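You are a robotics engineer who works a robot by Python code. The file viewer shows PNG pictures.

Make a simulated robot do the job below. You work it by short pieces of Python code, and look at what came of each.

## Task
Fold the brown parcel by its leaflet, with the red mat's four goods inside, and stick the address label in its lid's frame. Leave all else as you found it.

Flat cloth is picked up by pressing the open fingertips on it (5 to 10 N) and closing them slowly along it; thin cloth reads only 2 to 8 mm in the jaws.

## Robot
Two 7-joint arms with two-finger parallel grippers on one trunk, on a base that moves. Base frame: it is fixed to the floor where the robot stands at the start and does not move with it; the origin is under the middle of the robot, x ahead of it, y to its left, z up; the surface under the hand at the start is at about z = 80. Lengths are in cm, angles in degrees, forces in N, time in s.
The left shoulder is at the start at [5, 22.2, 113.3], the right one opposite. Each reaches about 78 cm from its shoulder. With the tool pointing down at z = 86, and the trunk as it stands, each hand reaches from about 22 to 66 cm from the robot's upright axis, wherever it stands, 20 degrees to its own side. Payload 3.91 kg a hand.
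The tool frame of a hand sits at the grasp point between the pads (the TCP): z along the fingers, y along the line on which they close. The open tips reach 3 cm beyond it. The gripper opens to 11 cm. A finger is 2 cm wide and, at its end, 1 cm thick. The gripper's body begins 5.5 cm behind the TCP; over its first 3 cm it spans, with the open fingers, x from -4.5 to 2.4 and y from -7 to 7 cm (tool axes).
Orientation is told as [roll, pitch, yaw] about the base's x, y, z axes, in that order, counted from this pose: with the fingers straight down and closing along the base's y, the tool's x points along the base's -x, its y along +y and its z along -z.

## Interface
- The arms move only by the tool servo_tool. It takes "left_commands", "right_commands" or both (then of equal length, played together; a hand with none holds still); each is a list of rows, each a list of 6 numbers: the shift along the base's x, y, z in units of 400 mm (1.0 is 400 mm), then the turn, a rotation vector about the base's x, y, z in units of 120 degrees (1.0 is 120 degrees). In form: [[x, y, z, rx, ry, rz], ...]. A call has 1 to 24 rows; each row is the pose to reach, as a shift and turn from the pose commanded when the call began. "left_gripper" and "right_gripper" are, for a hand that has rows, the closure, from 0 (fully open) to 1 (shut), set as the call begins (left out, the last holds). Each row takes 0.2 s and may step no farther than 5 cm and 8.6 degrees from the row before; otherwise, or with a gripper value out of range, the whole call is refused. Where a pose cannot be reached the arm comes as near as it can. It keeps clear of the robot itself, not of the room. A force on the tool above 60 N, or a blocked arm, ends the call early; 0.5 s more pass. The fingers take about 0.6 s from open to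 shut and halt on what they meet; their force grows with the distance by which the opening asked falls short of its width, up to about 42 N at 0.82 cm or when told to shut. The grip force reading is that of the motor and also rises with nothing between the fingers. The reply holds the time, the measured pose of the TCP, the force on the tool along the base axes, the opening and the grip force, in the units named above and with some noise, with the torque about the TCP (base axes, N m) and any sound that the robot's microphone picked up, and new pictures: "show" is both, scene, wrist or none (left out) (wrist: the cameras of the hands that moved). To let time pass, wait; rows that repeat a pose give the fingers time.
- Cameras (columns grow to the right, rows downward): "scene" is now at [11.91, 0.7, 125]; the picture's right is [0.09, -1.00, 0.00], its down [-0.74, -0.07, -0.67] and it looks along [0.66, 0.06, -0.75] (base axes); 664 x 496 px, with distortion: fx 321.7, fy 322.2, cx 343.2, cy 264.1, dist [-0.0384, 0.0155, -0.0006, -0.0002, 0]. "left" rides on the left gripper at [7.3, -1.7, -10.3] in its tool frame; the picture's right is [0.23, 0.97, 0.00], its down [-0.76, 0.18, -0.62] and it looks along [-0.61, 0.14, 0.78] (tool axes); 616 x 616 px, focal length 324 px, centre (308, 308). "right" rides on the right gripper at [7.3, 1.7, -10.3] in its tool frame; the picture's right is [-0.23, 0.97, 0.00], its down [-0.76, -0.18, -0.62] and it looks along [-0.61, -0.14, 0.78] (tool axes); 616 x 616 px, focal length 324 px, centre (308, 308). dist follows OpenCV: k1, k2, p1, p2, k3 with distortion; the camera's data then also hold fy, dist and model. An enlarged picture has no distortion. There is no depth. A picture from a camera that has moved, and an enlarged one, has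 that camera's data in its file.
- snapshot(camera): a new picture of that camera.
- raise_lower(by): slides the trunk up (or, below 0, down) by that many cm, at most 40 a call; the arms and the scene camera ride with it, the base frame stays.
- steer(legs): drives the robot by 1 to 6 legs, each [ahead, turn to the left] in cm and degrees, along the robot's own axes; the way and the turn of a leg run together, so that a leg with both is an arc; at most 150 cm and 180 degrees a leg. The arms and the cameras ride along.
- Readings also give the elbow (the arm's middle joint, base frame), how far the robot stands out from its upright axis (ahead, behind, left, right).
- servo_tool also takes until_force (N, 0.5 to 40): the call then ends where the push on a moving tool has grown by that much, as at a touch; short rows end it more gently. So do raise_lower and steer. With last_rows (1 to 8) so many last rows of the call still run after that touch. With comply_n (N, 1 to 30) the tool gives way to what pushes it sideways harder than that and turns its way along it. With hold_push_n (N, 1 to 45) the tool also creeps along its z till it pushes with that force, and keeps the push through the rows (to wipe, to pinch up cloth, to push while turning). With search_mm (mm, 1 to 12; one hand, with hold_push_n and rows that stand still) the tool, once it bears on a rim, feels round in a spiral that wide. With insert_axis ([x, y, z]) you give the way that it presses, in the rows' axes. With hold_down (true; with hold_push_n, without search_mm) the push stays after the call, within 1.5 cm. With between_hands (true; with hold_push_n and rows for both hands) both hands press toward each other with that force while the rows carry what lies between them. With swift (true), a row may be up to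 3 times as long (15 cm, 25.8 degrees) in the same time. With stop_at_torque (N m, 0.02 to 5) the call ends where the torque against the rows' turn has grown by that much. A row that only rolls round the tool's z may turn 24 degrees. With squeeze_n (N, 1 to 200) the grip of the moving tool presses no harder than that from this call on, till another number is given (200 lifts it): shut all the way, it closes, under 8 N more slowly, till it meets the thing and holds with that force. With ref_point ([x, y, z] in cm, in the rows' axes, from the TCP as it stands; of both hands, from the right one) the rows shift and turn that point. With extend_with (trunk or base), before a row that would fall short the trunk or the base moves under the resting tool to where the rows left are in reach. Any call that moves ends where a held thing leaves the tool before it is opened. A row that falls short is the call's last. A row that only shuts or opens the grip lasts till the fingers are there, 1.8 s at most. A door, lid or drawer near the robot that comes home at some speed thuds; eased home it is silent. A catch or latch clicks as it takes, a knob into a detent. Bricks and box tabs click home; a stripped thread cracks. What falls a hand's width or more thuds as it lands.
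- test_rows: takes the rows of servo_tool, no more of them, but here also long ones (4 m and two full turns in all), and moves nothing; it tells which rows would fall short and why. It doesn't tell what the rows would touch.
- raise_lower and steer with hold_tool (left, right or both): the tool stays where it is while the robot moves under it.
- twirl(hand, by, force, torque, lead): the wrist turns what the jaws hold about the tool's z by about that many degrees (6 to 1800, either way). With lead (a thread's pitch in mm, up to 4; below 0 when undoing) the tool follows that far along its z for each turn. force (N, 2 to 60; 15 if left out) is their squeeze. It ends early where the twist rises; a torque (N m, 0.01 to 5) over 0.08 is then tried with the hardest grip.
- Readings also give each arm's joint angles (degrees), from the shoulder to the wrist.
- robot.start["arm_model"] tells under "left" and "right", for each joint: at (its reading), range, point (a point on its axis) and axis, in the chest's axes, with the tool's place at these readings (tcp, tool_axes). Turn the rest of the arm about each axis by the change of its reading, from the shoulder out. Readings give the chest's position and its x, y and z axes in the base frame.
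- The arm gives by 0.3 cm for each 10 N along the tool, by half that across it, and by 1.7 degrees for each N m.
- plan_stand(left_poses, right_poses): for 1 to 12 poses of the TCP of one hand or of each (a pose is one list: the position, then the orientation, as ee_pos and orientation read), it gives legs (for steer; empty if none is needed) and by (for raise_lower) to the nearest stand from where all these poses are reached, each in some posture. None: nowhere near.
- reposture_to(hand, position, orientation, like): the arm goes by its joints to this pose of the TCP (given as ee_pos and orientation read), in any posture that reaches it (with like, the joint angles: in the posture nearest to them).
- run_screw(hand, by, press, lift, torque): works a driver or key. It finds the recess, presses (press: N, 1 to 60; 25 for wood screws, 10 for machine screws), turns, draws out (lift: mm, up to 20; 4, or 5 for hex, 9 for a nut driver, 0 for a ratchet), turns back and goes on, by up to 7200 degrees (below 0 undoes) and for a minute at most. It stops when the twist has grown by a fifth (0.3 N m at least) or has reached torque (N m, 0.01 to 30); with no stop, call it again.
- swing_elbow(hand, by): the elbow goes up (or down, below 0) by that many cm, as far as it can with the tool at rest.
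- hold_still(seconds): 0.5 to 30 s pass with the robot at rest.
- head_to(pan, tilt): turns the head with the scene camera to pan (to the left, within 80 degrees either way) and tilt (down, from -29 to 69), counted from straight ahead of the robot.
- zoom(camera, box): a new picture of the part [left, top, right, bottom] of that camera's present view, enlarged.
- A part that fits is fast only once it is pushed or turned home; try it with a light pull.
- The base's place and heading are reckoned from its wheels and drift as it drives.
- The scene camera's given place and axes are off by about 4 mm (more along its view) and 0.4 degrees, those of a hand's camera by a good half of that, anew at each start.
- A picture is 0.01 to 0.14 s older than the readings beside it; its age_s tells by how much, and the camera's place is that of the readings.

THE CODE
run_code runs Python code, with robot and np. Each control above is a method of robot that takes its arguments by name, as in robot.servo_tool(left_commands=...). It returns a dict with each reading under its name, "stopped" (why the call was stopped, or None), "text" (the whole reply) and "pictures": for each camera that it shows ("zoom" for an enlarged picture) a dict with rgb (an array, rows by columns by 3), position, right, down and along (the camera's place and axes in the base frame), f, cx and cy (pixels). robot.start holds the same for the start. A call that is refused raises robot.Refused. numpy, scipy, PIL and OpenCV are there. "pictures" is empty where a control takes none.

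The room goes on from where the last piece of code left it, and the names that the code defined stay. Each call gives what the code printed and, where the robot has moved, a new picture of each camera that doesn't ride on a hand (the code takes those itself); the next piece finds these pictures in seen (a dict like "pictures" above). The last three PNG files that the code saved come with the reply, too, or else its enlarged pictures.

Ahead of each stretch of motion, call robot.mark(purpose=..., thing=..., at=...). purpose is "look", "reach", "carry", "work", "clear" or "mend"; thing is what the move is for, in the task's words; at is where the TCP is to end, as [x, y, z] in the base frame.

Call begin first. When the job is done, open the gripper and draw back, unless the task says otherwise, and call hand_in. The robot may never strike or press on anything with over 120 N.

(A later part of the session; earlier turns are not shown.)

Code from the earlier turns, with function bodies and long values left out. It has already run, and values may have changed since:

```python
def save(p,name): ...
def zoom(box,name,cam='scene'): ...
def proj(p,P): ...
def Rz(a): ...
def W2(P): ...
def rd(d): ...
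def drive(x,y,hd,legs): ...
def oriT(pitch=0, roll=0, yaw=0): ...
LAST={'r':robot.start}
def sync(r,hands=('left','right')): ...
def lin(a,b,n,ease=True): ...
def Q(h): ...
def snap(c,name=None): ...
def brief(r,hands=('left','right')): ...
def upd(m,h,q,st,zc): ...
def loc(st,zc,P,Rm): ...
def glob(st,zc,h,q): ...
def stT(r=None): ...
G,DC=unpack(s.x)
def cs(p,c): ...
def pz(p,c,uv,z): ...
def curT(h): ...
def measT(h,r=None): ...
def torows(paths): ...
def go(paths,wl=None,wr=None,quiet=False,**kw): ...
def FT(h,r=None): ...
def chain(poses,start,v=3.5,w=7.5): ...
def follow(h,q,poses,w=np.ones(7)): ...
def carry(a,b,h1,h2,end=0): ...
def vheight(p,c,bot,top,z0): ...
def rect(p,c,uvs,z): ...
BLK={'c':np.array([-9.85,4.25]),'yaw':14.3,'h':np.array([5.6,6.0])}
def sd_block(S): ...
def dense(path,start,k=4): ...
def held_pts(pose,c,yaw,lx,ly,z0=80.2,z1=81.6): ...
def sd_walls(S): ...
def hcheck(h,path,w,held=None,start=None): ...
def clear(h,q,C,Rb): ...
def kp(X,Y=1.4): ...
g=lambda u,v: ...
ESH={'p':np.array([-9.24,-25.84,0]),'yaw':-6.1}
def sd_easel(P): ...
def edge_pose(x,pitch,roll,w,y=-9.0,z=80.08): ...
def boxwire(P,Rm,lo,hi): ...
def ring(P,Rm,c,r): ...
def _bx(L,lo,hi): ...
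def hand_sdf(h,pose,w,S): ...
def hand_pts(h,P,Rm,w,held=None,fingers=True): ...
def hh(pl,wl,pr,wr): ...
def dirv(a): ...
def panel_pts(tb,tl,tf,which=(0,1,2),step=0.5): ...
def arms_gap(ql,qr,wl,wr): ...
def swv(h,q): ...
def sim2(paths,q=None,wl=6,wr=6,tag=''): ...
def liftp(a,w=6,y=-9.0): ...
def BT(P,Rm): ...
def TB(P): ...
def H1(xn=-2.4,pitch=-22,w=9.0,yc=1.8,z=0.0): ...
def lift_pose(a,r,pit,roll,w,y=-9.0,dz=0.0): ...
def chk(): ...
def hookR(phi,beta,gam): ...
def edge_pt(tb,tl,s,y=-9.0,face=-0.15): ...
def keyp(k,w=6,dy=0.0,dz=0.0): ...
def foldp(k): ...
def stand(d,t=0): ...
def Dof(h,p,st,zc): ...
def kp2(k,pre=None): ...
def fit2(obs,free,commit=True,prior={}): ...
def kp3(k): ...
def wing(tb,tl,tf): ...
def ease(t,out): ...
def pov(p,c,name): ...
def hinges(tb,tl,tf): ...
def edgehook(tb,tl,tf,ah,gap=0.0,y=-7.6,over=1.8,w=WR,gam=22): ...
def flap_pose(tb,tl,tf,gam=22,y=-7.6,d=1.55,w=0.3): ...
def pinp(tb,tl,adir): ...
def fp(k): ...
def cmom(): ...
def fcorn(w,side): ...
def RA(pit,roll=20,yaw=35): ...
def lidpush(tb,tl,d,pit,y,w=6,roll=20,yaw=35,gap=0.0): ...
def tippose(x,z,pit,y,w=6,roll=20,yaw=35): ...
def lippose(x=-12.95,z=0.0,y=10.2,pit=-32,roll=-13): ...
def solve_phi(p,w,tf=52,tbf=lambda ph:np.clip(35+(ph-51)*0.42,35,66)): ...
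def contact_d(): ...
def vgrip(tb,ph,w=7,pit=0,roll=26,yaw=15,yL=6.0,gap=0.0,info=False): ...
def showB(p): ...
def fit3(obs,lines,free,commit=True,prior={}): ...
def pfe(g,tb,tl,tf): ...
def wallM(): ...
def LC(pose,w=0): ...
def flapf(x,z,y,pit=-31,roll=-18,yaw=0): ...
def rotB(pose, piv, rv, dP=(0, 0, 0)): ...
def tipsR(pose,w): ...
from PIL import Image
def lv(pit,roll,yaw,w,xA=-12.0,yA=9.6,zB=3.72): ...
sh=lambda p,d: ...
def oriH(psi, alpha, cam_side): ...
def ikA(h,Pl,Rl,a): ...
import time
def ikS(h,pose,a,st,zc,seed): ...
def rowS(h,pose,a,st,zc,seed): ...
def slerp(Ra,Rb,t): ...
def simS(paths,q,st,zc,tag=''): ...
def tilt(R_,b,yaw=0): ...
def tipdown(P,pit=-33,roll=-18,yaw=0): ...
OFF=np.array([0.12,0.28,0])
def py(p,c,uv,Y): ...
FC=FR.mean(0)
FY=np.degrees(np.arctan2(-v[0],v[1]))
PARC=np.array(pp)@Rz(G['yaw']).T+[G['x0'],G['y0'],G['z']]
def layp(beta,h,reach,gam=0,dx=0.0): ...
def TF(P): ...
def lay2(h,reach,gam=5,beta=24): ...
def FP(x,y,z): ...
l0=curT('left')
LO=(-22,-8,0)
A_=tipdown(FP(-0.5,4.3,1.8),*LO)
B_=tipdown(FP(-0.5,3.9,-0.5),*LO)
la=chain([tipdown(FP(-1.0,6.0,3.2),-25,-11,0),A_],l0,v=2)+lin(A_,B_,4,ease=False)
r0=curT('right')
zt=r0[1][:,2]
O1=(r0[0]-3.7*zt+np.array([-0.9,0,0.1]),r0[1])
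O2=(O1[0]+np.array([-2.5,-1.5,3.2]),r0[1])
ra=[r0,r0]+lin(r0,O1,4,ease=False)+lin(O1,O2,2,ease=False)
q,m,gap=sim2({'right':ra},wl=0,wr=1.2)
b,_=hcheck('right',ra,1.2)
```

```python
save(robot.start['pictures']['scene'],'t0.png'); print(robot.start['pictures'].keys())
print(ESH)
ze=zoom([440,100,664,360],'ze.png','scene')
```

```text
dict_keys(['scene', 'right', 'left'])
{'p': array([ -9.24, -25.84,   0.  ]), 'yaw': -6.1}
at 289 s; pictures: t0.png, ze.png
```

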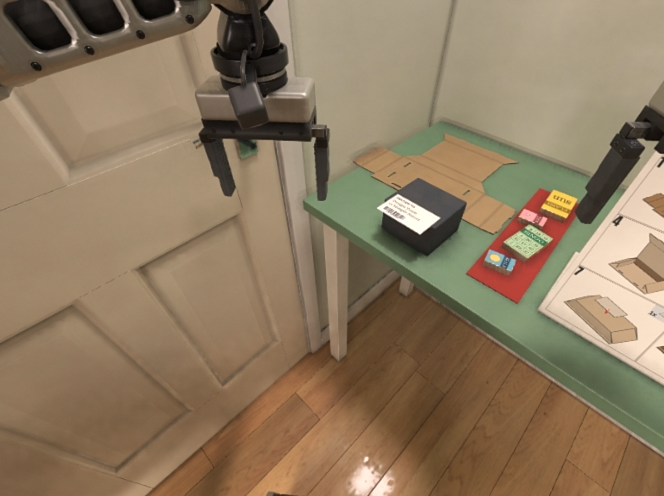

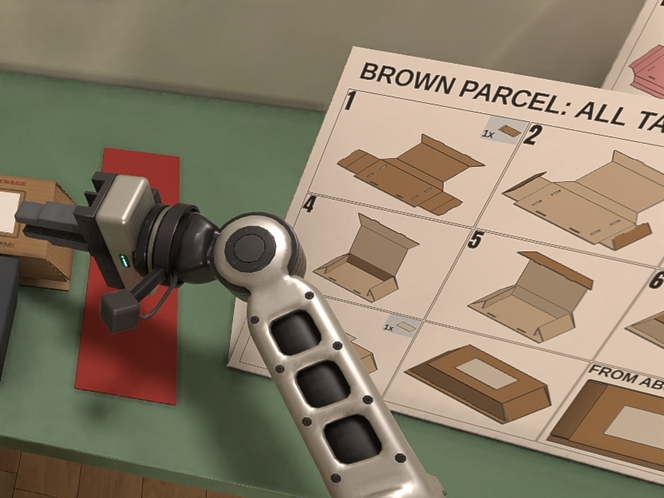

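```python
tl_=pz(ze,'s',(353,47),106.2); bl_=pz(ze,'s',(228,366),80.3); print('top-left',tl_.round(2),'front-left',bl_.round(2),'front edge pt',pz(ze,'s',(660,487),80.3).round(2))
EY=-6.1; eu=Rz(EY)@np.array([0.5,0,0.866]); en=Rz(EY)@np.array([-0.866,0,0.5]); er=Rz(EY)@np.array([0,-1.,0]); E0=np.array([-9.24,-25.84,80.3])+OFF
def epose(s,out,down,camup,depth=2.3):
    z=np.cos(np.radians(down))*er-np.sin(np.radians(down))*eu; x=np.cross(en,z); x=x if (x@eu>0)==camup else -x
    z=np.cos(np.radians(out))*z-np.sin(np.radians(out))*en
    return (E0+s*eu+(depth-2.97)*z,np.c_[x,np.cross(z,x),z])
st,zc=stT(); t0=time.time()
for out,down in ((0,10),(15,10)):
    for camup in (True,):
        p=epose(12,out,down,camup); print(out,down,p[0].round(1),'wrist',(p[0]-19*p[1][:,2]).round(1))
        for a_ in (0,15):
            for seed in ([25,0,-20,70,80,100,0],[25,0,-20,70,-100,-100,0],[25,0,-20,70,80,100,120],[25,0,-20,70,80,100,-120]):
                s_=rowS('right',p,a_,st,zc,seed)
                if s_!='--': print('   R',a_,s_)
        for d,t in ((8,0),(12,0),(12,-15)):
            for seed in ([25,0,-20,70,70,-60,0],[25,0,-20,70,70,-60,120],[25,0,-20,70,70,-60,-120]):
                s_=rowS('left',p,15,stand(d,t),zc,seed)
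                if s_!='--': print('   L',d,t,s_); break
print(time.time()-t0)
```

```text
top-left [  5.83 -27.09 106.2 ] front-left [ -9.05 -25.53  80.3 ] front edge pt [-13.39 -63.17  80.3 ]
0 10 [ -3.  -25.5  90.8] wrist [ 0.6 -7.1 93.6]
   L 12 0 [38, -22, -44, 35, 99, -69, 110] mg-6 {}
   L 12 -15 [26, -3, -35, 65, 94, -66, 123] mg7 {'block': 2.6}
15 10 [ -3.2 -25.6  90.9] wrist [-3.9 -7.3 96.1]
   R 0 [35, -12, -10, 51, 105, 114, 73] mg2 {}
   R 0 [35, -12, -10, 51, -75, -114, -107] mg2 {}
   R 0 [35, -12, -10, 51, 105, 114, 73] mg2 {}
   R 0 [35, -12, -10, 51, 105, 114, 73] mg2 {}
   R 15 [35, -12, -10, 51, 105, 114, 73] mg2 {}
   R 15 [35, -12, -10, 51, -75, -114, -107] mg2 {}
   R 15 [35, -12, -10, 51, 105, 114, 73] mg2 {}
   R 15 [35, -12, -10, 51, 105, 114, 73] mg2 {}
   L 8 0 [35, -18, -45, 48, 87, -56, 123] mg-4 {}
   L 12 0 [29, -14, -49, 61, 82, -53, 131] mg-3 {}
   L 12 -15 [19, 1, -39, 82, 76, -52, 140] mg8 {'block': 3.3}
1.281925916671753
at 289 s; pictures: none, as the robot has not moved
```

```python
r0=curT('right'); l0=curT('left')
RR=(np.array([-19.8,-17,95.0]),r0[1]); ra=lin(r0,RR,9)
def pat(y,x=-0.5): 
    up_=tipdown(FP(x,y,0.7),*LO); dn=tipdown(FP(x,y,-0.5),*LO); return up_,dn
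u0=tipdown(FP(-0.5,3.7,0.6),*LO); u1,d1=pat(0.2); u2,d2=pat(-3.2)
la=[l0,u0,u1]+lin(u1,d1,2,ease=False)+[d1,d1,u1,u2]+lin(u2,d2,2,ease=False)+[d2,d2]
la=[l0]+lin(l0,u0,1,ease=False)+lin(u0,u1,2,ease=False)+lin(u1,d1,2,ease=False)+[d1,d1]+[u1]+lin(u1,u2,2,ease=False)+lin(u2,d2,2,ease=False)+[d2,d2]
q,m,gap=sim2({'right':ra,'left':la},wl=0,wr=8); hcheck('right',ra,8); hcheck('left',la,0); print(len(la))
for d,t in ((3,-33),(5,-30),(6,-25)):
    for out,down in ((0,10),(8,10)):
        p=epose(12,out,down,False); p2=(p[0]+[-4.3,2.1,0],Rz(6)@p[1]); p0=(p[0]-4.5*p[1][:,2],p[1])
        print(d,t,out,[rowS('left',x,18,stand(d,t),zc,[25,0,-20,70,80,-60,-50]) for x in (p0,p,p2)])
```

```text
{} gap 4.9  {'right': (4, 14), 'left': (8, 8)} {'r': ([-26, 29, 1, 130, 77, -49, 22], 'sw40'), 'l': ([46, -11, -28, 50, 14, -72, 17], 'sw13')}
right hand: block 1.7 walls 2.2
left hand: block 4.7 walls 3.2
15
3 -33 0 ["[24, 12, -10, 67, 96, -76, -58] mg22 {'block': 2.8}", "[27, 9, -16, 64, 97, -71, -59] mg20 {'block': 2.7}", "[13, 12, -14, 83, 93, -63, -52] mg16 {'block': 1.3}"]
3 -33 8 ["[19, 13, -10, 79, 89, -69, -50] mg20 {'block': 3.1}", "[22, 10, -16, 74, 89, -63, -51] mg19 {'block': 3.4}", "[9, 12, -15, 91, 84, -56, -44] mg15 {'block': 2.5}"]
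5 -30 0 ["[24, 10, -14, 69, 96, -75, -57] mg20 {'block': 2.8}", "[26, 7, -20, 66, 96, -69, -58] mg18 {'block': 2.6}", "[12, 11, -19, 85, 92, -62, -51] mg15 {'block': 1.3}"]
5 -30 8 ["[18, 11, -14, 81, 89, -67, -49] mg18 {'block': 3.1}", "[21, 9, -20, 76, 89, -61, -50] mg17 {'block': 3.3}", "[9, 12, -20, 92, 83, -54, -43] mg15 {'block': 2.5}"]
6 -25 0 ["[27, 7, -20, 66, 96, -74, -58] mg18 {'block': 2.8}", "[29, 4, -25, 62, 97, -69, -59] mg15 {'block': 2.7}", "[16, 9, -25, 82, 93, -61, -52] mg15 {'block': 1.3}"]
6 -25 8 ["[21, 9, -20, 78, 89, -66, -50] mg17 {'block': 3.1}", "[24, 5, -26, 72, 89, -61, -51] mg15 {'block': 3.4}", "[12, 10, -26, 90, 83, -53, -43] mg15 {'block': 2.6}"]
at 289 s; pictures: none, as the robot has not moved
```

```python
robot.mark(purpose='work',thing='press the address label onto the lid',at=list(W2(d2[0])))
r=go({'right':ra,'left':la}); print(FT('left'))
zf=zoom([287,175,377,240],'zf.png','scene'); pl=snap('left','l.png')
```

```text
right T [-19.83 -17.01  94.89] o [69.9, -13.1, -55.3] F [-0.5 -0.2  0.7] w 1.22 g 0.0 q [-26.0, 27.0, 2.0, 130.0, 78.0, -50.0, 21.0] elb [-52. -47.  98.]
left T [ 2.88  0.71 87.22] o [-8.9, -22.2, -35.3] F [-3.3  0.6  8.7] w 0.0 g 31.3 q [46.0, -11.0, -28.0, 52.0, 14.0, -73.0, 17.0] elb [-32.  10. 103.]
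stopped None t 292.0 []
(array([-3.14,  1.28,  8.76]), array([ 0.059,  0.086, -0.01 ]))
at 292 s; pictures: scene, zf.png, l.png
```

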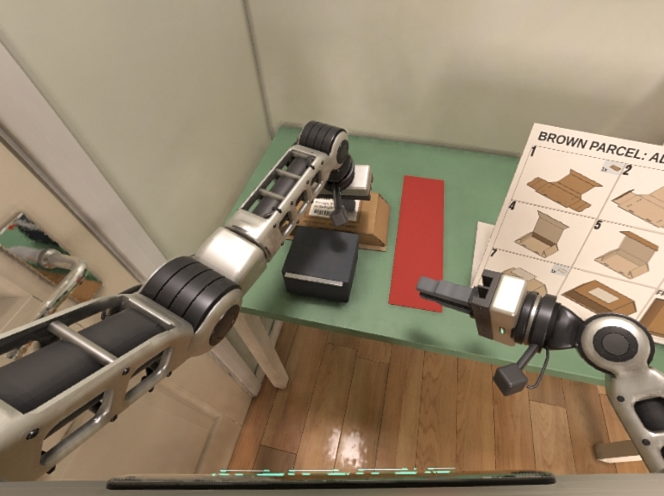

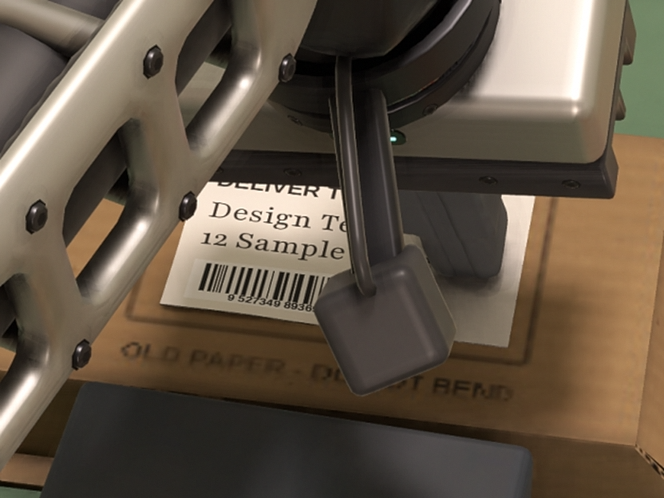

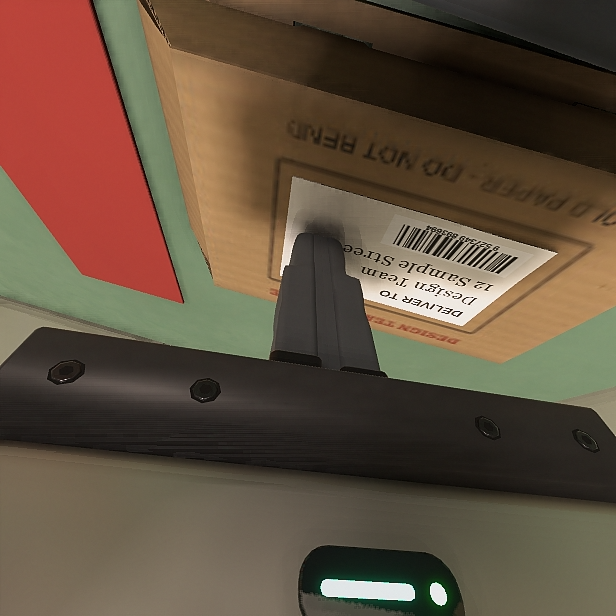

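```python
za=zoom([255,130,345,220],'za.png','left')
l0=curT('left'); T1=(l0[0]+Rz(FY)@[-0.15,0.35,0.2],l0[1]); T2=(l0[0]+Rz(FY)@[-0.15,0.8,0.2],l0[1])
robot.mark(purpose='work',thing='check that the address label sticks',at=list(W2(T2[0])))
r=go({'left':[T1,T2]}); print(FT('left'))
zb=zoom([255,130,345,220],'zb.png','left'); zf=zoom([287,175,377,240],'zf.png','scene')
```

```text
left T [ 2.64  1.24 87.41] o [-8.8, -21.8, -35.5] F [ 0.3 -2.9  5.1] w 0.0 g 31.6 q [45.0, -10.0, -27.0, 53.0, 14.0, -74.0, 17.0] elb [-32.  11. 103.]
stopped None t 292.9 []
(array([ 0.33, -2.95,  5.1 ]), array([-0.094, -0.011,  0.   ]))
at 293 s; pictures: scene, za.png, zb.png, zf.png
```

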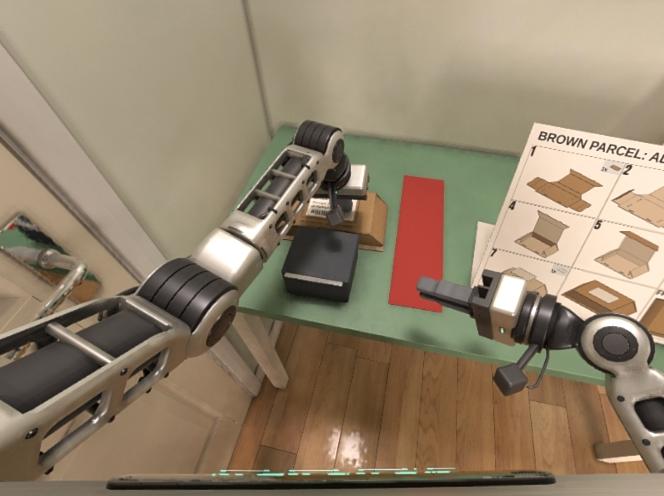

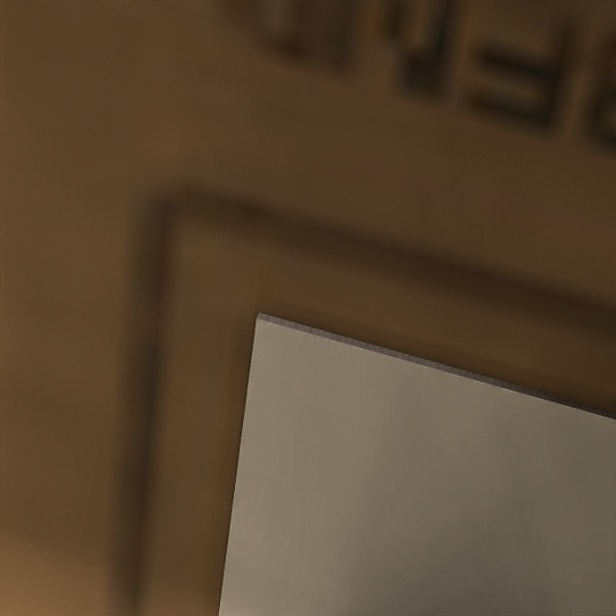

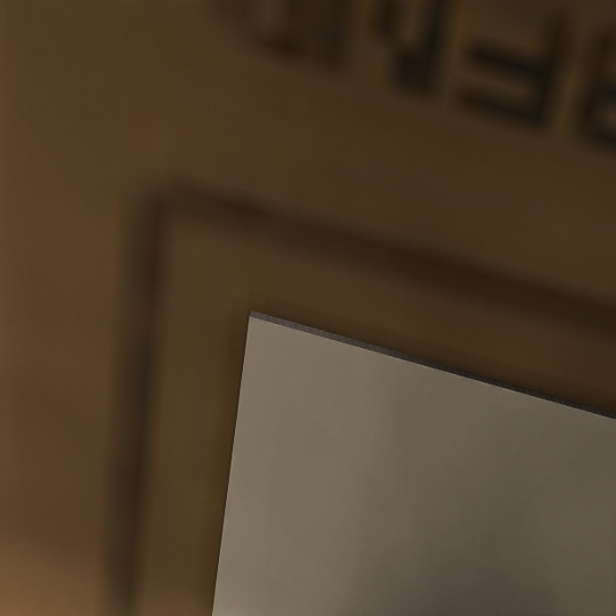

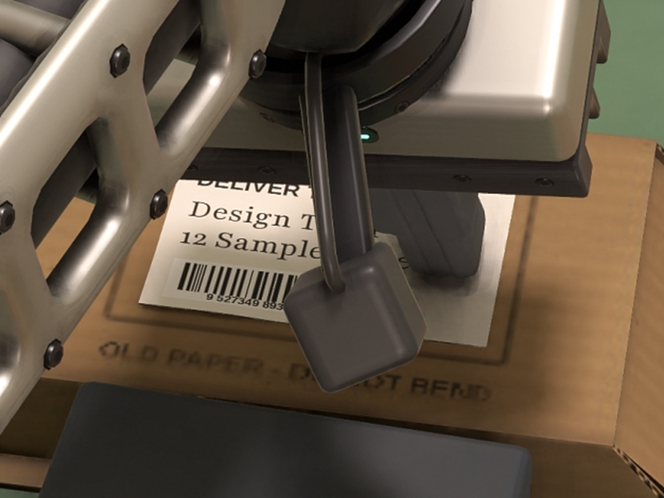

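```python
G['y0']+=0.55; G['x0']-=0.15; FC=FC+np.array([-0.15,0.55,0]); PARC=PARC+np.array([-0.15,0.55,0])
EY=-6.5; eu=Rz(EY)@np.array([0.5,0,0.866]); en=Rz(EY)@np.array([-0.866,0,0.5]); er=Rz(EY)@np.array([0,-1.,0]); E0=np.array([-9.05,-25.53,80.3])
print((tl_-E0).round(2),(tl_-E0)@eu,(tl_-E0)@en,(tl_-E0)@er)
EP=epose(13,4,10,False); l0=curT('left')
LH=(np.array([-0.5,-2.0,95.0]),slerp(l0[1],EP[1],0.3))
la=lin(l0,(l0[0]+np.array([-0.2,0,2.0]),l0[1]),2,ease=False); la+=chain([LH],la[-1],v=2.5)
q,m,gap=sim2({'left':la},wl=4,wr=1.2); hcheck('left',la,4)
st,zc=stT(); LEG=[5,-30]
qq=dict(q); mm={}; gp=99; sws=[]
for s_ in drive(*st,[LEG]):
    qq['left']=follow('left',qq['left'],[loc(s_,zc,*LH)])[-1]
    for h in qq: upd(mm,h,qq[h],s_,zc)
    gp=min(gp,hh(LH,4,glob(s_,zc,'right',qq['right'])[:2],1.2)); sws.append(round(swv('left',qq['left'])))
print({k:v for k,v in rd(mm).items() if v<6},gp,sws,qq['left'].round(0),np.round(s_,1),glob(s_,zc,'right',qq['right'])[0].round(1),glob(s_,zc,'right',qq['right'])[2].round(1))
EPRE=(EP[0]-5*EP[1][:,2],EP[1]); EM=(np.array([-1.5,-13,96.0]),slerp(l0[1],EP[1],0.75))
pth=chain([EM,EPRE,EP],LH,v=2.5); q2,m=simS({'left':pth},qq,s_,zc,'reach'); hcheck('left',pth,4,start=LH)
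EB=(EP[0]+np.array([-4.3,2.1,0]),Rz(6.5)@EP[1]); simS({'left':chain([EB],EP,v=1)},q2,s_,zc,'pull'); hcheck('left',[EB],0.5,start=EP)
```

```text
[14.88 -1.56 25.9 ] 29.91108078044911 -0.008271111737851555 -0.13810365113949588
 {} gap 15.5  {'left': (8, 9)} {'l': ([40, -7, -21, 73, 35, -82, -2], 'sw8')}
left hand: block 4.8 walls 2.1
{} 16.406400137136284 [9, 9, 9, 9, 10, 10, 10, 10, 11, 11, 11, 12, 12, 13, 13, 14, 14, 15, 15, 16] [  8.  16.   7. 117.  40. -92.  10.] [-50.3 -11.1 -17. ] [-22.8 -34.2  94.9] [-65.3 -44.1  97.5]
reach {'lblock': 2.2}  {'left': (8, 7)} {'l': ([23, -2, -4, 71, 78, -77, -54], 'sw0')}
left hand: block 2.5 walls 3.8
pull {'lblock': 2.3}  {'left': (8, 1)} {'l': ([9, -3, -4, 89, 74, -73, -48], 'sw-2')}
left hand: block 2.9 walls 6.0
at 293 s; pictures: none, as the robot has not moved
```

```python
robot.mark(purpose='clear',thing='the labelled parcel',at=list(W2(LH[0])))
r=go({'left':la})
pl=snap('left','l.png'); zf=zoom([262,170,400,262],'zf.png','scene')
```

```text
left T [-0.59 -2.01 94.96] o [-26.6, -29.9, -47.8] F [-0.2  0.6 -1.3] w 0.0 g 31.5 q [40.0, -7.0, -21.0, 73.0, 35.0, -82.0, -2.0] elb [-34.  13. 101.]
stopped None t 294.6 []
at 295 s; pictures: scene, l.png, zf.png
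```

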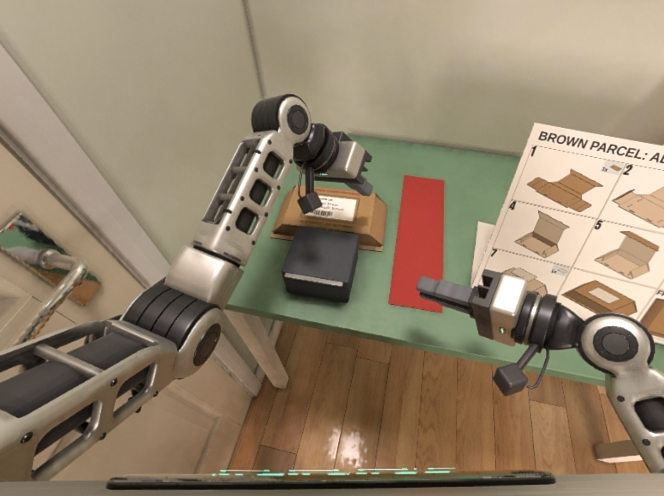

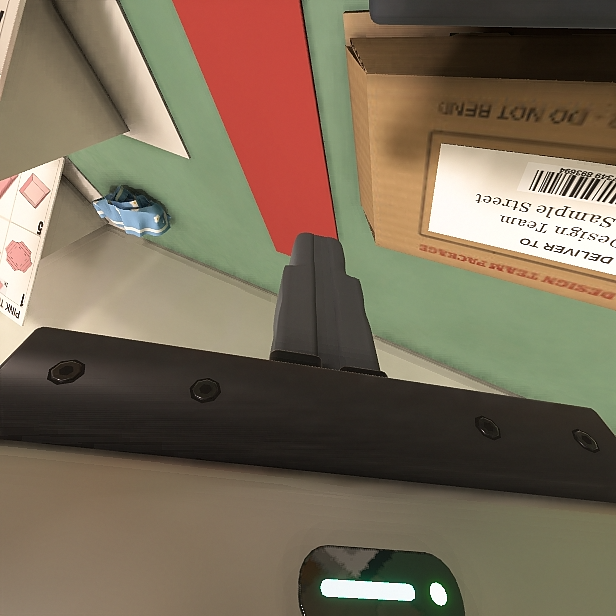

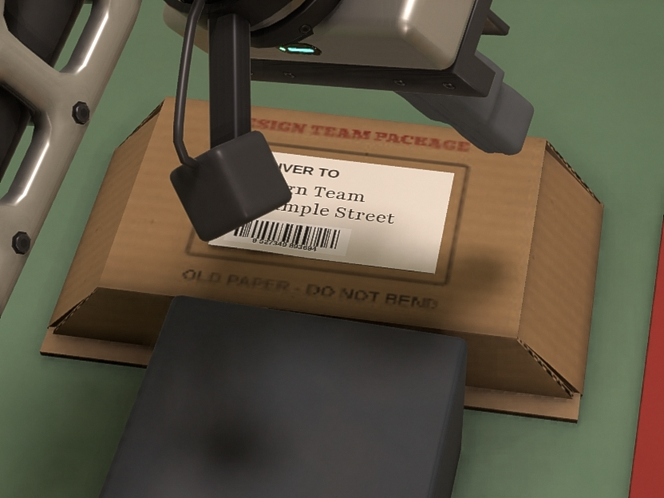

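```python
z1=zoom([0,0,260,340],'z1.png','left'); L_=cs(z1,'l')
for nm,uv in (('base back-left',(189,158)),('strut foot',(131,131)),('blue',(133,215))): print(nm,pz(pl,'l',uv,80.3).round(1))
print(proj(cs(pl,'l'),W2(np.array([E0+s_*eu for s_ in (0,5,10,15,20,25,29.9)]))).round(0))
```

```text
base back-left [  9.9 -27.9  80.3]
strut foot [  8.2 -36.1  80.3]
blue [ 27.9 -54.3  80.3]
[[  63. -125.]
 [  39.  -33.]
 [  16.   52.]
 [  -5.  131.]
 [ -25.  206.]
 [ -43.  276.]
 [ -61.  340.]]
at 295 s; pictures: z1.png
```

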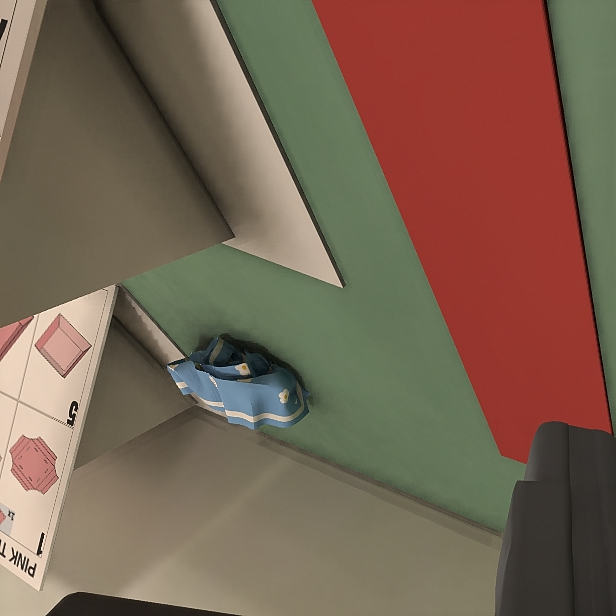

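```python
robot.mark(purpose='mend',thing="the leaflet's easel, pushed aside earlier",at=list(W2(EPRE[0])))
r=robot.steer(legs=[LEG],hold_tool='left'); LAST['r']=r; sync(r,('left','right')); brief(r); print(stT(),swv('left',Q('left')))
```

```text
left T [-0.51 -1.23 94.83] o [-26.8, -30.0, -46.7] F [0.3 0.5 0.7] w 0.0 g 31.4 q [8.0, 17.0, 6.0, 118.0, 40.0, -92.0, 11.0] elb [-31.  16.  94.]
right T [-22.54 -33.66  94.85] o [69.8, -12.7, -84.5] F [-0.5  0.4 -1.4] w 1.22 g 0.1 q [-26.0, 28.0, 2.0, 130.0, 78.0, -50.0, 21.0] elb [-65. -44.  97.]
stopped None t 299.8 []
((np.float64(-50.17497620777543), np.float64(-11.022556987794133), np.float64(-16.297598884273278)), np.float64(122.18)) 17.13755063271453
at 300 s; pictures: scene
```

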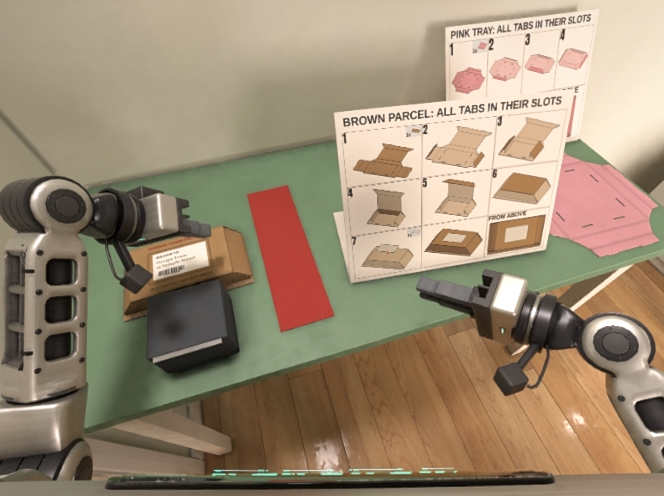

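```python
z1=zoom([235,175,395,345],'z1.png','scene'); z2=zoom([320,70,600,300],'z2.png','scene')
p0=robot.start['pictures']['scene']; Image.fromarray(p0['rgb'][170:400,440:664]).resize((896,920),Image.BICUBIC).save('t0.png')
```

```text
at 300 s; pictures: z1.png, z2.png, t0.png
```

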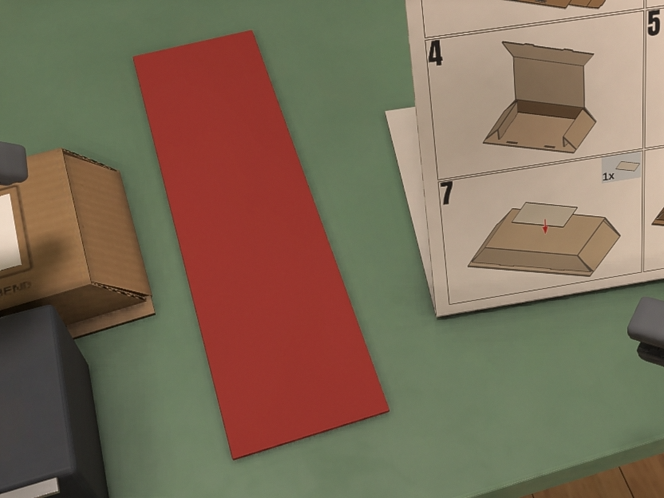

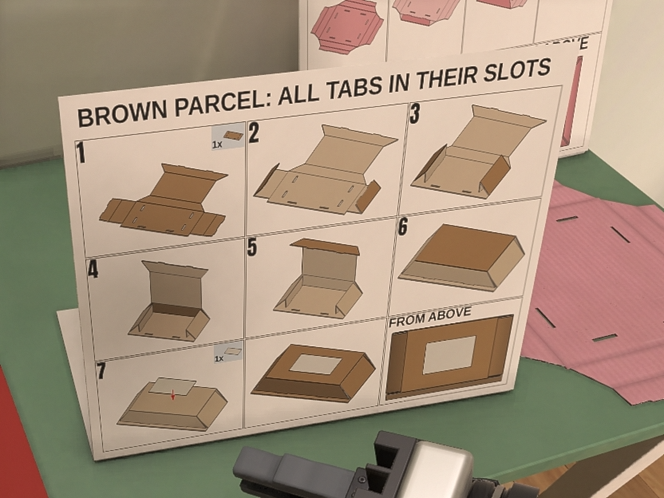

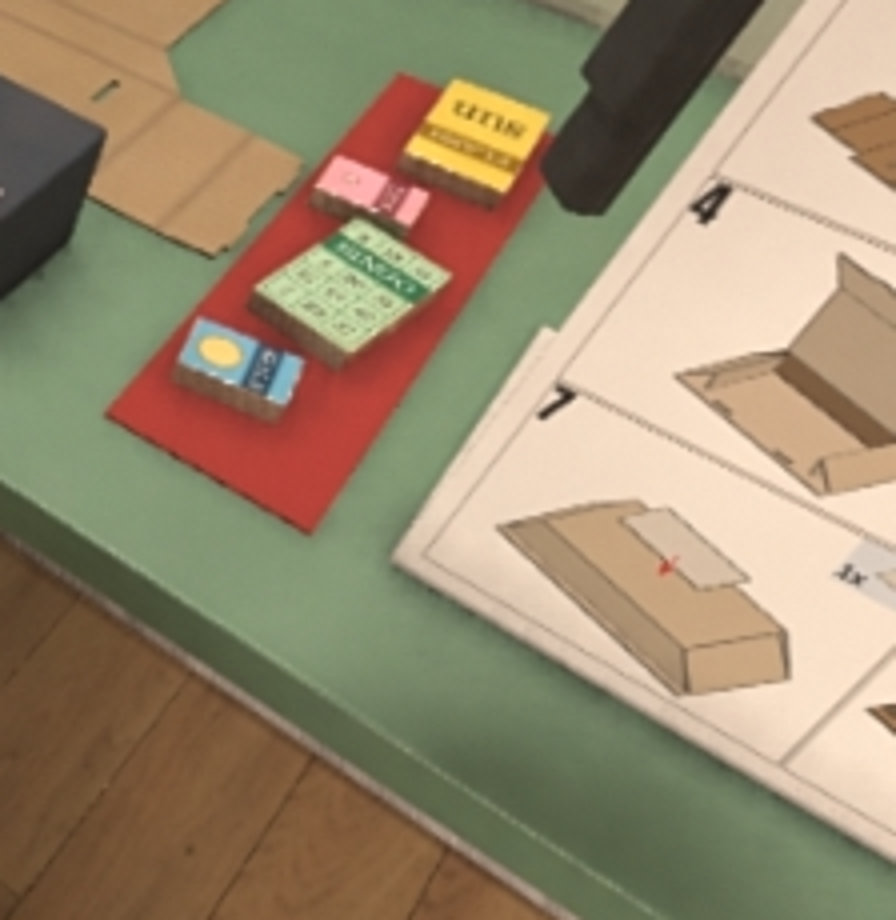

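```python
f0=lambda u,v:(440+(u+.5)/4-.5,170+(v+.5)/4-.5)
m0=np.array([pz(p0,'s',f0(*uv),80.2) for uv in [(107,413),(312,532),(400,72)]]); e0=np.array([pz(p0,'s',f0(*uv),80.35) for uv in [(391,556),(895,880),(543,325)]])
m1=np.array([pz(z1,'s',uv,80.2) for uv in [(232,458),(389,410),(133,57)]]); e1=np.array([pz(z1,'s',(436,315),80.35),pz(z2,'s',(515,386),80.35),pz(z1,'s',(386,110),80.35)])
print(m0.round(2),m1.round(2),e0.round(2),e1.round(2),sep='\n')
a0=m0[:,:2]-m0[:,:2].mean(0); a1=m1[:,:2]-m1[:,:2].mean(0); th=np.degrees(np.arctan2((a0[:,0]*a1[:,1]-a0[:,1]*a1[:,0]).sum(),(a0*a1).sum())); print('drift',th,(m1-m0).mean(0).round(2))
e0n=(e0-m0.mean(0))@Rz(th).T+m1.mean(0); print('easel then, in the present frame',e0n.round(2))
yw=lambda e:np.degrees(np.arctan2(e[1,0]-e[0,0],-(e[1,1]-e[0,1]))); print('yaw then %.1f now %.1f'%(yw(e0n),yw(e1)),'shift FL',(e0n[0]-e1[0]).round(2),'BL',(e0n[2]-e1[2]).round(2),'width',np.linalg.norm(e1[1]-e1[0]))
print('top-left',pz(z2,'s',(58,97),106.2).round(2),'block far-right top',pz(z1,'s',(54,306),87.2).round(2))
```

```text
[[-14.92 -10.87  80.2 ]
 [-14.76 -20.65  80.2 ]
 [ 21.83 -10.2   80.2 ]]
[[-14.81 -10.44  80.2 ]
 [-14.47 -20.32  80.2 ]
 [ 21.8   -9.    80.2 ]]
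[[-13.77 -23.63  80.35]
 [-15.01 -42.16  80.35]
 [  5.11 -23.77  80.35]]
[[ -8.8  -25.15  80.35]
 [-12.57 -67.23  80.35]
 [ 10.08 -27.04  80.35]]
drift 1.3017965865430348 [0.12 0.66 0.  ]
easel then, in the present frame [[-13.43 -23.23  80.35]
 [-14.24 -41.78  80.35]
 [  5.45 -22.94  80.35]]
yaw then -2.5 now -5.1 shift FL [-4.62  1.92  0.  ] BL [-4.63  4.1   0.  ] width 42.24887819422774
top-left [  6.04 -26.59 106.2 ] block far-right top [-5.91 -2.8  87.2 ]
at 300 s; pictures: none, as the robot has not moved
```

```python
EY=-5.5; eu=Rz(EY)@np.array([0.497,0,0.868]); en=Rz(EY)@np.array([-0.868,0,0.497]); er=Rz(EY)@np.array([0,-1.,0]); E0=e1[0]-0.2*en
BLK['c']=BLK['c']+np.array([0.0,0.4]); ESH['p']=np.array([e1[0][0],e1[0][1],0]); ESH['yaw']=EY; PARC=PARC+np.array([0,0.4,0])
EP=epose(14,0,12,False,depth=3.2); EPRE=(EP[0]-5.5*EP[1][:,2],EP[1]); l0=curT('left')
EM=(np.array([-0.5,-11,97.0]),slerp(l0[1],EP[1],0.65))
la=chain([EM,EPRE],l0,v=2.2); q,m,gap=sim2({'left':la},wl=4,wr=1.2); hcheck('left',la,4); print(len(la),EPRE[0].round(1),min(hand_sdf('left',p,4,PARC).min() for p in la))
q2,m2,g2=sim2({'left':chain([EP],EPRE,v=1.5)},q=q,wl=4,wr=1.2)
pv=E0+14*eu
def easel_move(t,D=np.array([-4.6,2.6,0.1]),A=6.3): return (pv+t*D+Rz(A*t)@(EP[0]-pv),Rz(A*t)@EP[1])
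EB=easel_move(1); EO=(EB[0]-5.5*EB[1][:,2]+[0,0,2],EB[1])
sim2({'left':[easel_move(t) for t in np.linspace(.2,1,5)]+chain([EO],EB,v=2)},q=q2,wl=4,wr=1.2); hcheck('left',[EB,EO],4,start=EP)
print(robot.test_rows(**torows({'left':la+chain([EP],EPRE,v=3)}))['text'])
```

```text
{'lblock': 2.8} gap 17.7  {'left': (8, 13)} {'l': ([26, 3, -2, 69, 82, -85, -54], 'sw3')}
left hand: block 3.0 walls 4.3
11 [ -0.7 -20.8  93.4] 4.73618092897652
 {} gap 14.8  {'left': (8, 8)} {'l': ([27, -3, -5, 65, 79, -80, -56], 'sw0')}
 {'lblock': 2.7} gap 11.8  {'left': (8, 3)} {'l': ([11, 3, 0, 94, 80, -82, -43], 'sw3')}
left hand: block 3.3 walls 6.0
every row is in reach
at 300 s; pictures: scene
```

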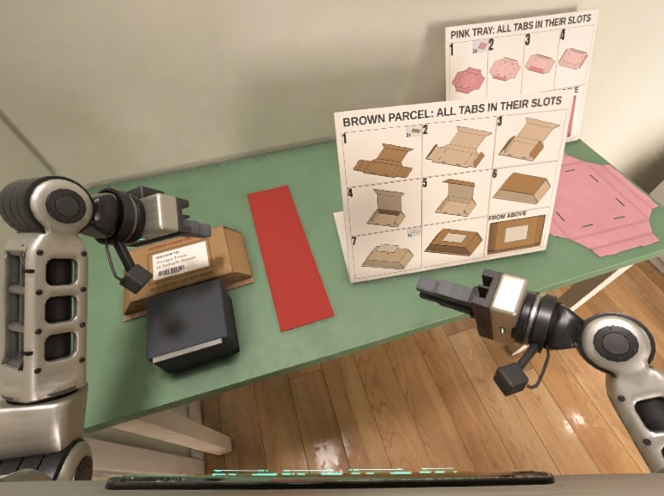

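```python
robot.mark(purpose='mend',thing="the leaflet's easel, pushed aside earlier",at=list(W2(EP[0])))
r=go({'left':la},wl=4); print(swv('left',Q('left')))
pl=snap('left','l.png'); z2=zoom([270,150,420,310],'z2.png','scene')
P,Rm=measT('left'); print(proj(cs(pl,'l'),W2(np.array([E0+s_*eu for s_ in (8,11,14,17,20,29.9)]))).round(0))
```

```text
left T [ -0.95 -20.92  93.37] o [-70.6, -58.1, -67.5] F [ 0.4 -0.6  0.6] w 4.01 g 0.1 q [26.0, 3.0, -2.0, 69.0, 83.0, -85.0, -54.0] elb [-24.   6.  96.]
stopped None t 302.5 []
4.183270074660781
[[348.  99.]
 [331. 173.]
 [316. 235.]
 [304. 288.]
 [293. 335.]
 [266. 450.]]
at 302 s; pictures: scene, l.png, z2.png
```

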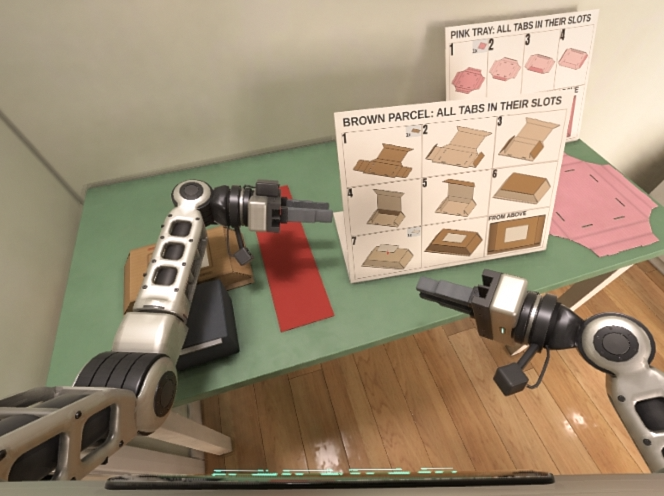

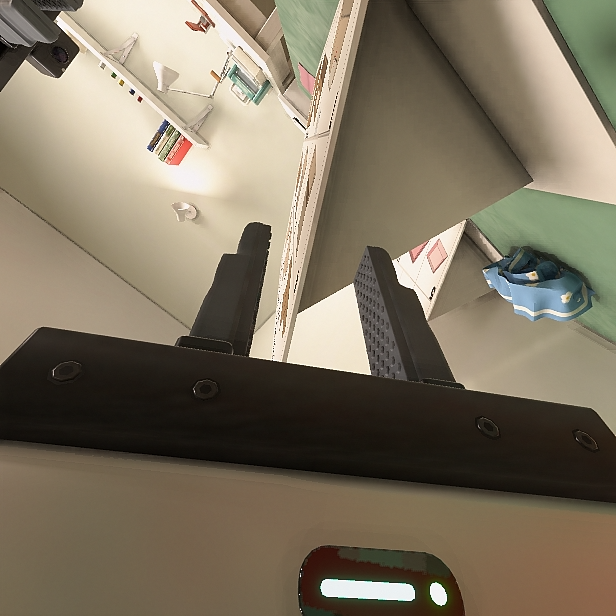

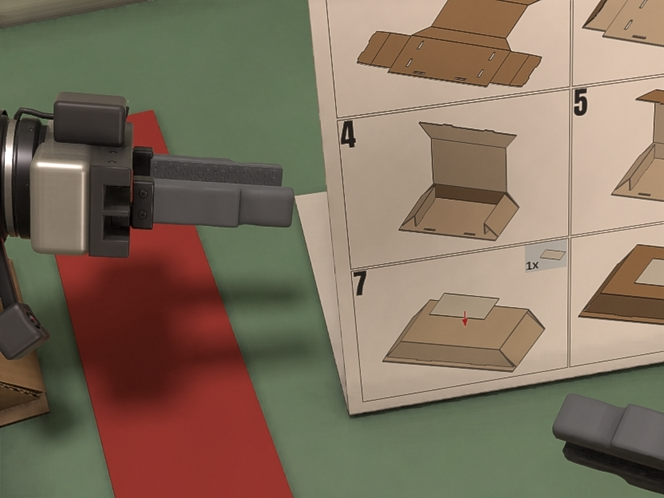

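```python
g=pl['rgb'].astype(float).mean(2)
for v in (99,173,235,288,335): print(v,[(u,int(g[v,u])) for u in range(int(362-0.24*v-12),int(362-0.24*v+18),2)])
z1=zoom([250,150,390,290],'z1.png','left')
for d in (0,0.3,0.6): print(d,proj(cs(z1,'l'),W2(np.array([E0+s_*eu+d*en for s_ in (11,14,16)]))).round(0).tolist())
```

```text
99 [(326, 214), (328, 208), (330, 207), (332, 204), (334, 211), (336, 233), (338, 219), (340, 122), (342, 134), (344, 144), (346, 56), (348, 66), (350, 69), (352, 69), (354, 74)]
173 [(308, 235), (310, 162), (312, 156), (314, 107), (316, 206), (318, 189), (320, 193), (322, 204), (324, 125), (326, 125), (328, 130), (330, 75), (332, 70), (334, 71), (336, 72)]
235 [(293, 188), (295, 229), (297, 147), (299, 129), (301, 207), (303, 199), (305, 195), (307, 156), (309, 171), (311, 137), (313, 136), (315, 70), (317, 78), (319, 79), (321, 77)]
288 [(280, 223), (282, 237), (284, 242), (286, 129), (288, 130), (290, 236), (292, 217), (294, 249), (296, 239), (298, 119), (300, 136), (302, 147), (304, 75), (306, 83), (308, 79)]
335 [(269, 215), (271, 218), (273, 234), (275, 241), (277, 232), (279, 232), (281, 243), (283, 243), (285, 225), (287, 205), (289, 149), (291, 136), (293, 240), (295, 228), (297, 228)]
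0 [[355.0, 100.0], [291.0, 375.0], [253.0, 535.0]]
0.3 [[327.0, 93.0], [265.0, 369.0], [229.0, 530.0]]
0.6 [[300.0, 87.0], [240.0, 364.0], [205.0, 525.0]]
at 302 s; pictures: z1.png
```

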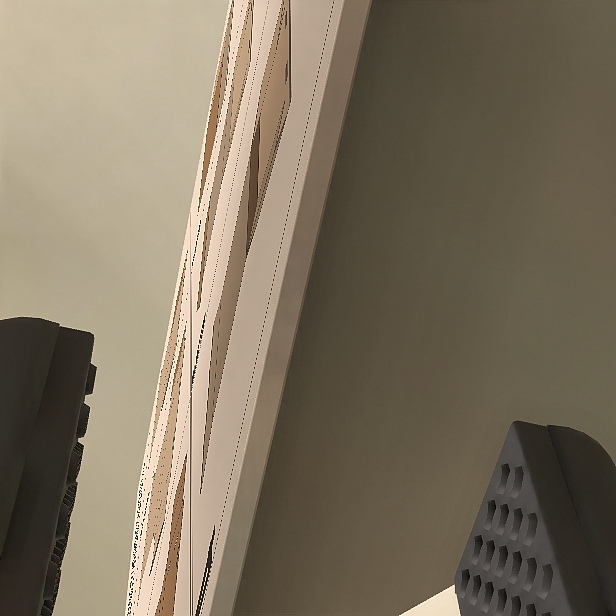

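```python
E0=E0+0.15*en; EP=epose(14,0,12,False,depth=3.2); pv=E0+14*eu
la=lin(curT('left'),EP,4)
q,m,gap=sim2({'left':la},wl=4,wr=1.2)
r=go({'left':la},wl=4); f0_=FT('left')[0]; print((measT('left')[0]-pv)@np.c_[en,er,eu])
assert np.linalg.norm(f0_)<3
r=go({'left':[EP]*3},wl=0,squeeze_n=25); print(FT('left'))
pl=snap('left','l.png'); z2=zoom([320,70,600,300],'z2.png','scene')
```

```text
{} gap 14.7  {'left': (8, 9)} {'l': ([27, -2, -6, 65, 80, -80, -55], 'sw0')}
left T [ -1.97 -26.02  92.53] o [-70.4, -58.0, -67.4] F [-0.   0.6 -0.5] w 4.01 g 0.0 q [27.0, -2.0, -6.0, 65.0, 80.0, -80.0, -55.0] elb [-25.   3.  96.]
stopped None t 303.6 []
[ 0.13106943  0.21226418 -0.01413436]
left T [ -1.95 -26.04  92.56] o [-70.4, -58.0, -67.5] F [-0.4 -0.3  2.6] w 0.27 g 26.3 q [27.0, -2.0, -6.0, 65.0, 80.0, -80.0, -55.0] elb [-25.   3.  96.]
stopped None t 305.6 []
(array([-0.01, -0.24,  0.47]), array([ 0.031,  0.025, -0.01 ]))
at 306 s; pictures: scene, l.png, z2.png
```

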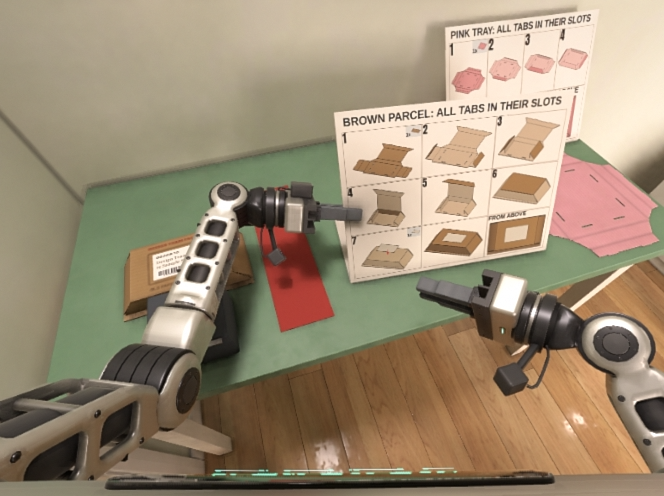

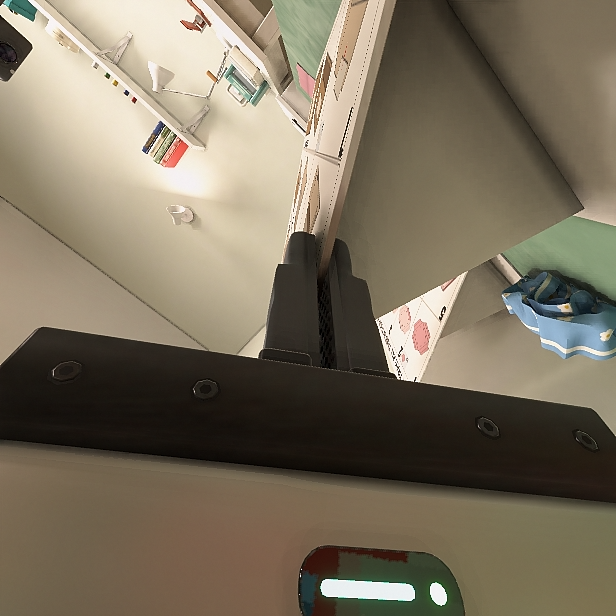

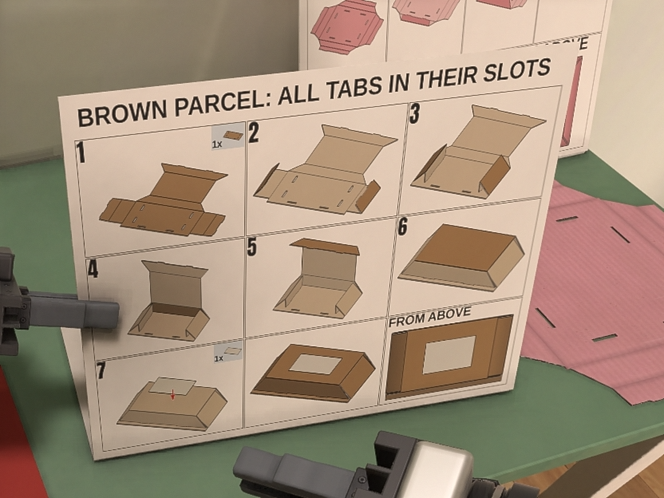

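```python
ts=np.linspace(0,1,10)[1:]; ts=ts*ts*(3-2*ts); la=[easel_move(t) for t in ts]
q,m,gap=sim2({'left':la},wl=0.3,wr=1.2); assert m['lblock']>1.2 and gap>3
robot.mark(purpose='mend',thing="the leaflet's easel, pushed aside earlier",at=list(W2(la[-1][0])))
r=go({'left':la},until_force=16); print(FT('left'))
z1=zoom([235,175,395,345],'z1.png','scene'); z2=zoom([310,70,610,310],'z2.png','scene'); pl=snap('left','l.png')
```

```text
{'lblock': 2.8} gap 13.2  {'left': (8, 3)} {'l': ([12, -1, -5, 86, 77, -76, -48], 'sw0')}
left T [ -6.57 -23.43  92.64] o [-70.1, -57.9, -61.3] F [ 0.7  0.1 -0.8] w 0.27 g 25.9 q [12.0, -2.0, -4.0, 87.0, 76.0, -77.0, -47.0] elb [-32.   5.  93.]
stopped None t 309.0 []
(array([ 0.66,  0.14, -0.8 ]), array([-0.003,  0.036,  0.17 ]))
at 309 s; pictures: scene, z1.png, z2.png, l.png
```

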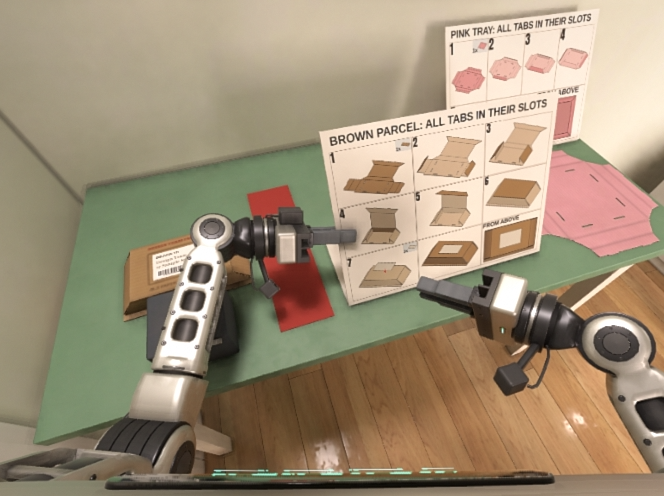

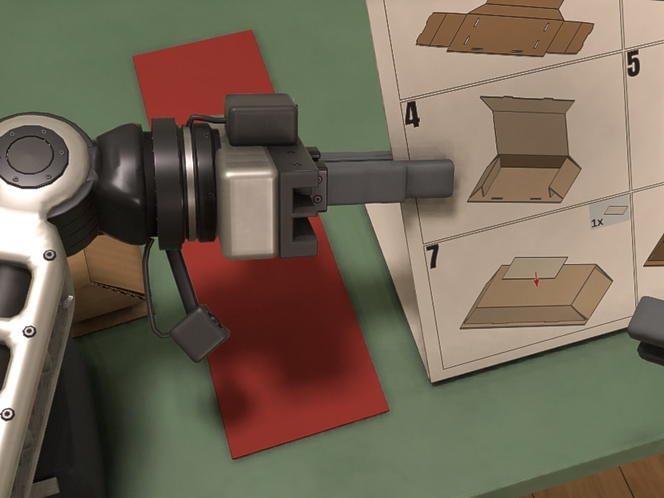

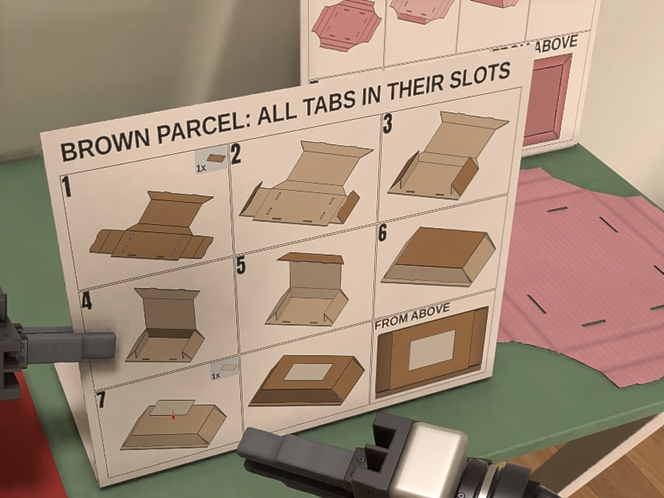

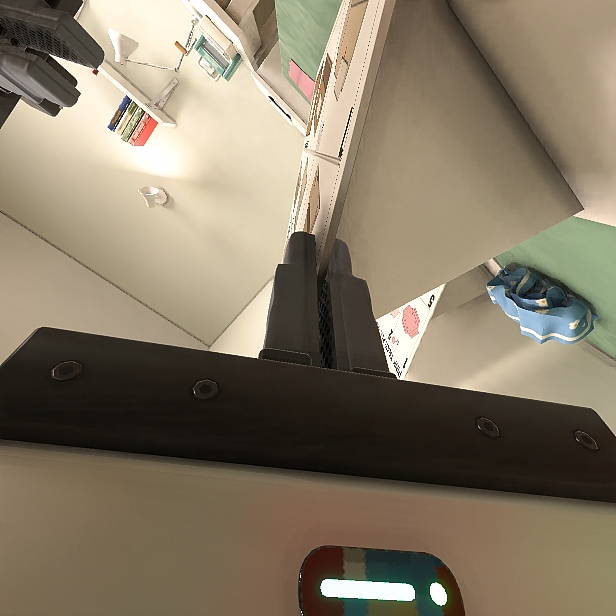

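```python
e2=np.array([pz(z1,'s',(432,380),80.35),pz(z2,'s',(491,372),80.35)]); print(e2.round(2),'yaw %.1f'%yw(e2),'off',(e2[0]-e0n[0]).round(2))
ESH['p']=np.array([e2[0][0],e2[0][1],0]); ESH['yaw']=0.8
l0=curT('left'); O1=(l0[0]-5.0*l0[1][:,2],l0[1]); O2=(np.array([-13,-10,103.0]),slerp(l0[1],oriT(-30,-30,0),0.4))
la=[l0,l0]+lin(l0,O1,3,ease=False); lb=lin(O1,O2,6)
q,m,gap=sim2({'left':la+lb},wl=5,wr=11); hcheck('left',la+lb,5); print(min(hand_sdf('left',p,5,PARC).min() for p in la+lb))
```

```text
[[-13.34 -23.46  80.35]
 [-12.34 -65.43  80.35]] yaw 1.4 off [ 0.09 -0.23  0.  ]
 {'lblock': 1.8} gap 11.4  {'left': (8, 2)} {'l': ([-7, 6, 7, 139, 61, -85, 3], 'sw8')}
left hand: block 2.0 walls 6.0
6.932045874459395
at 309 s; pictures: none, as the robot has not moved
```

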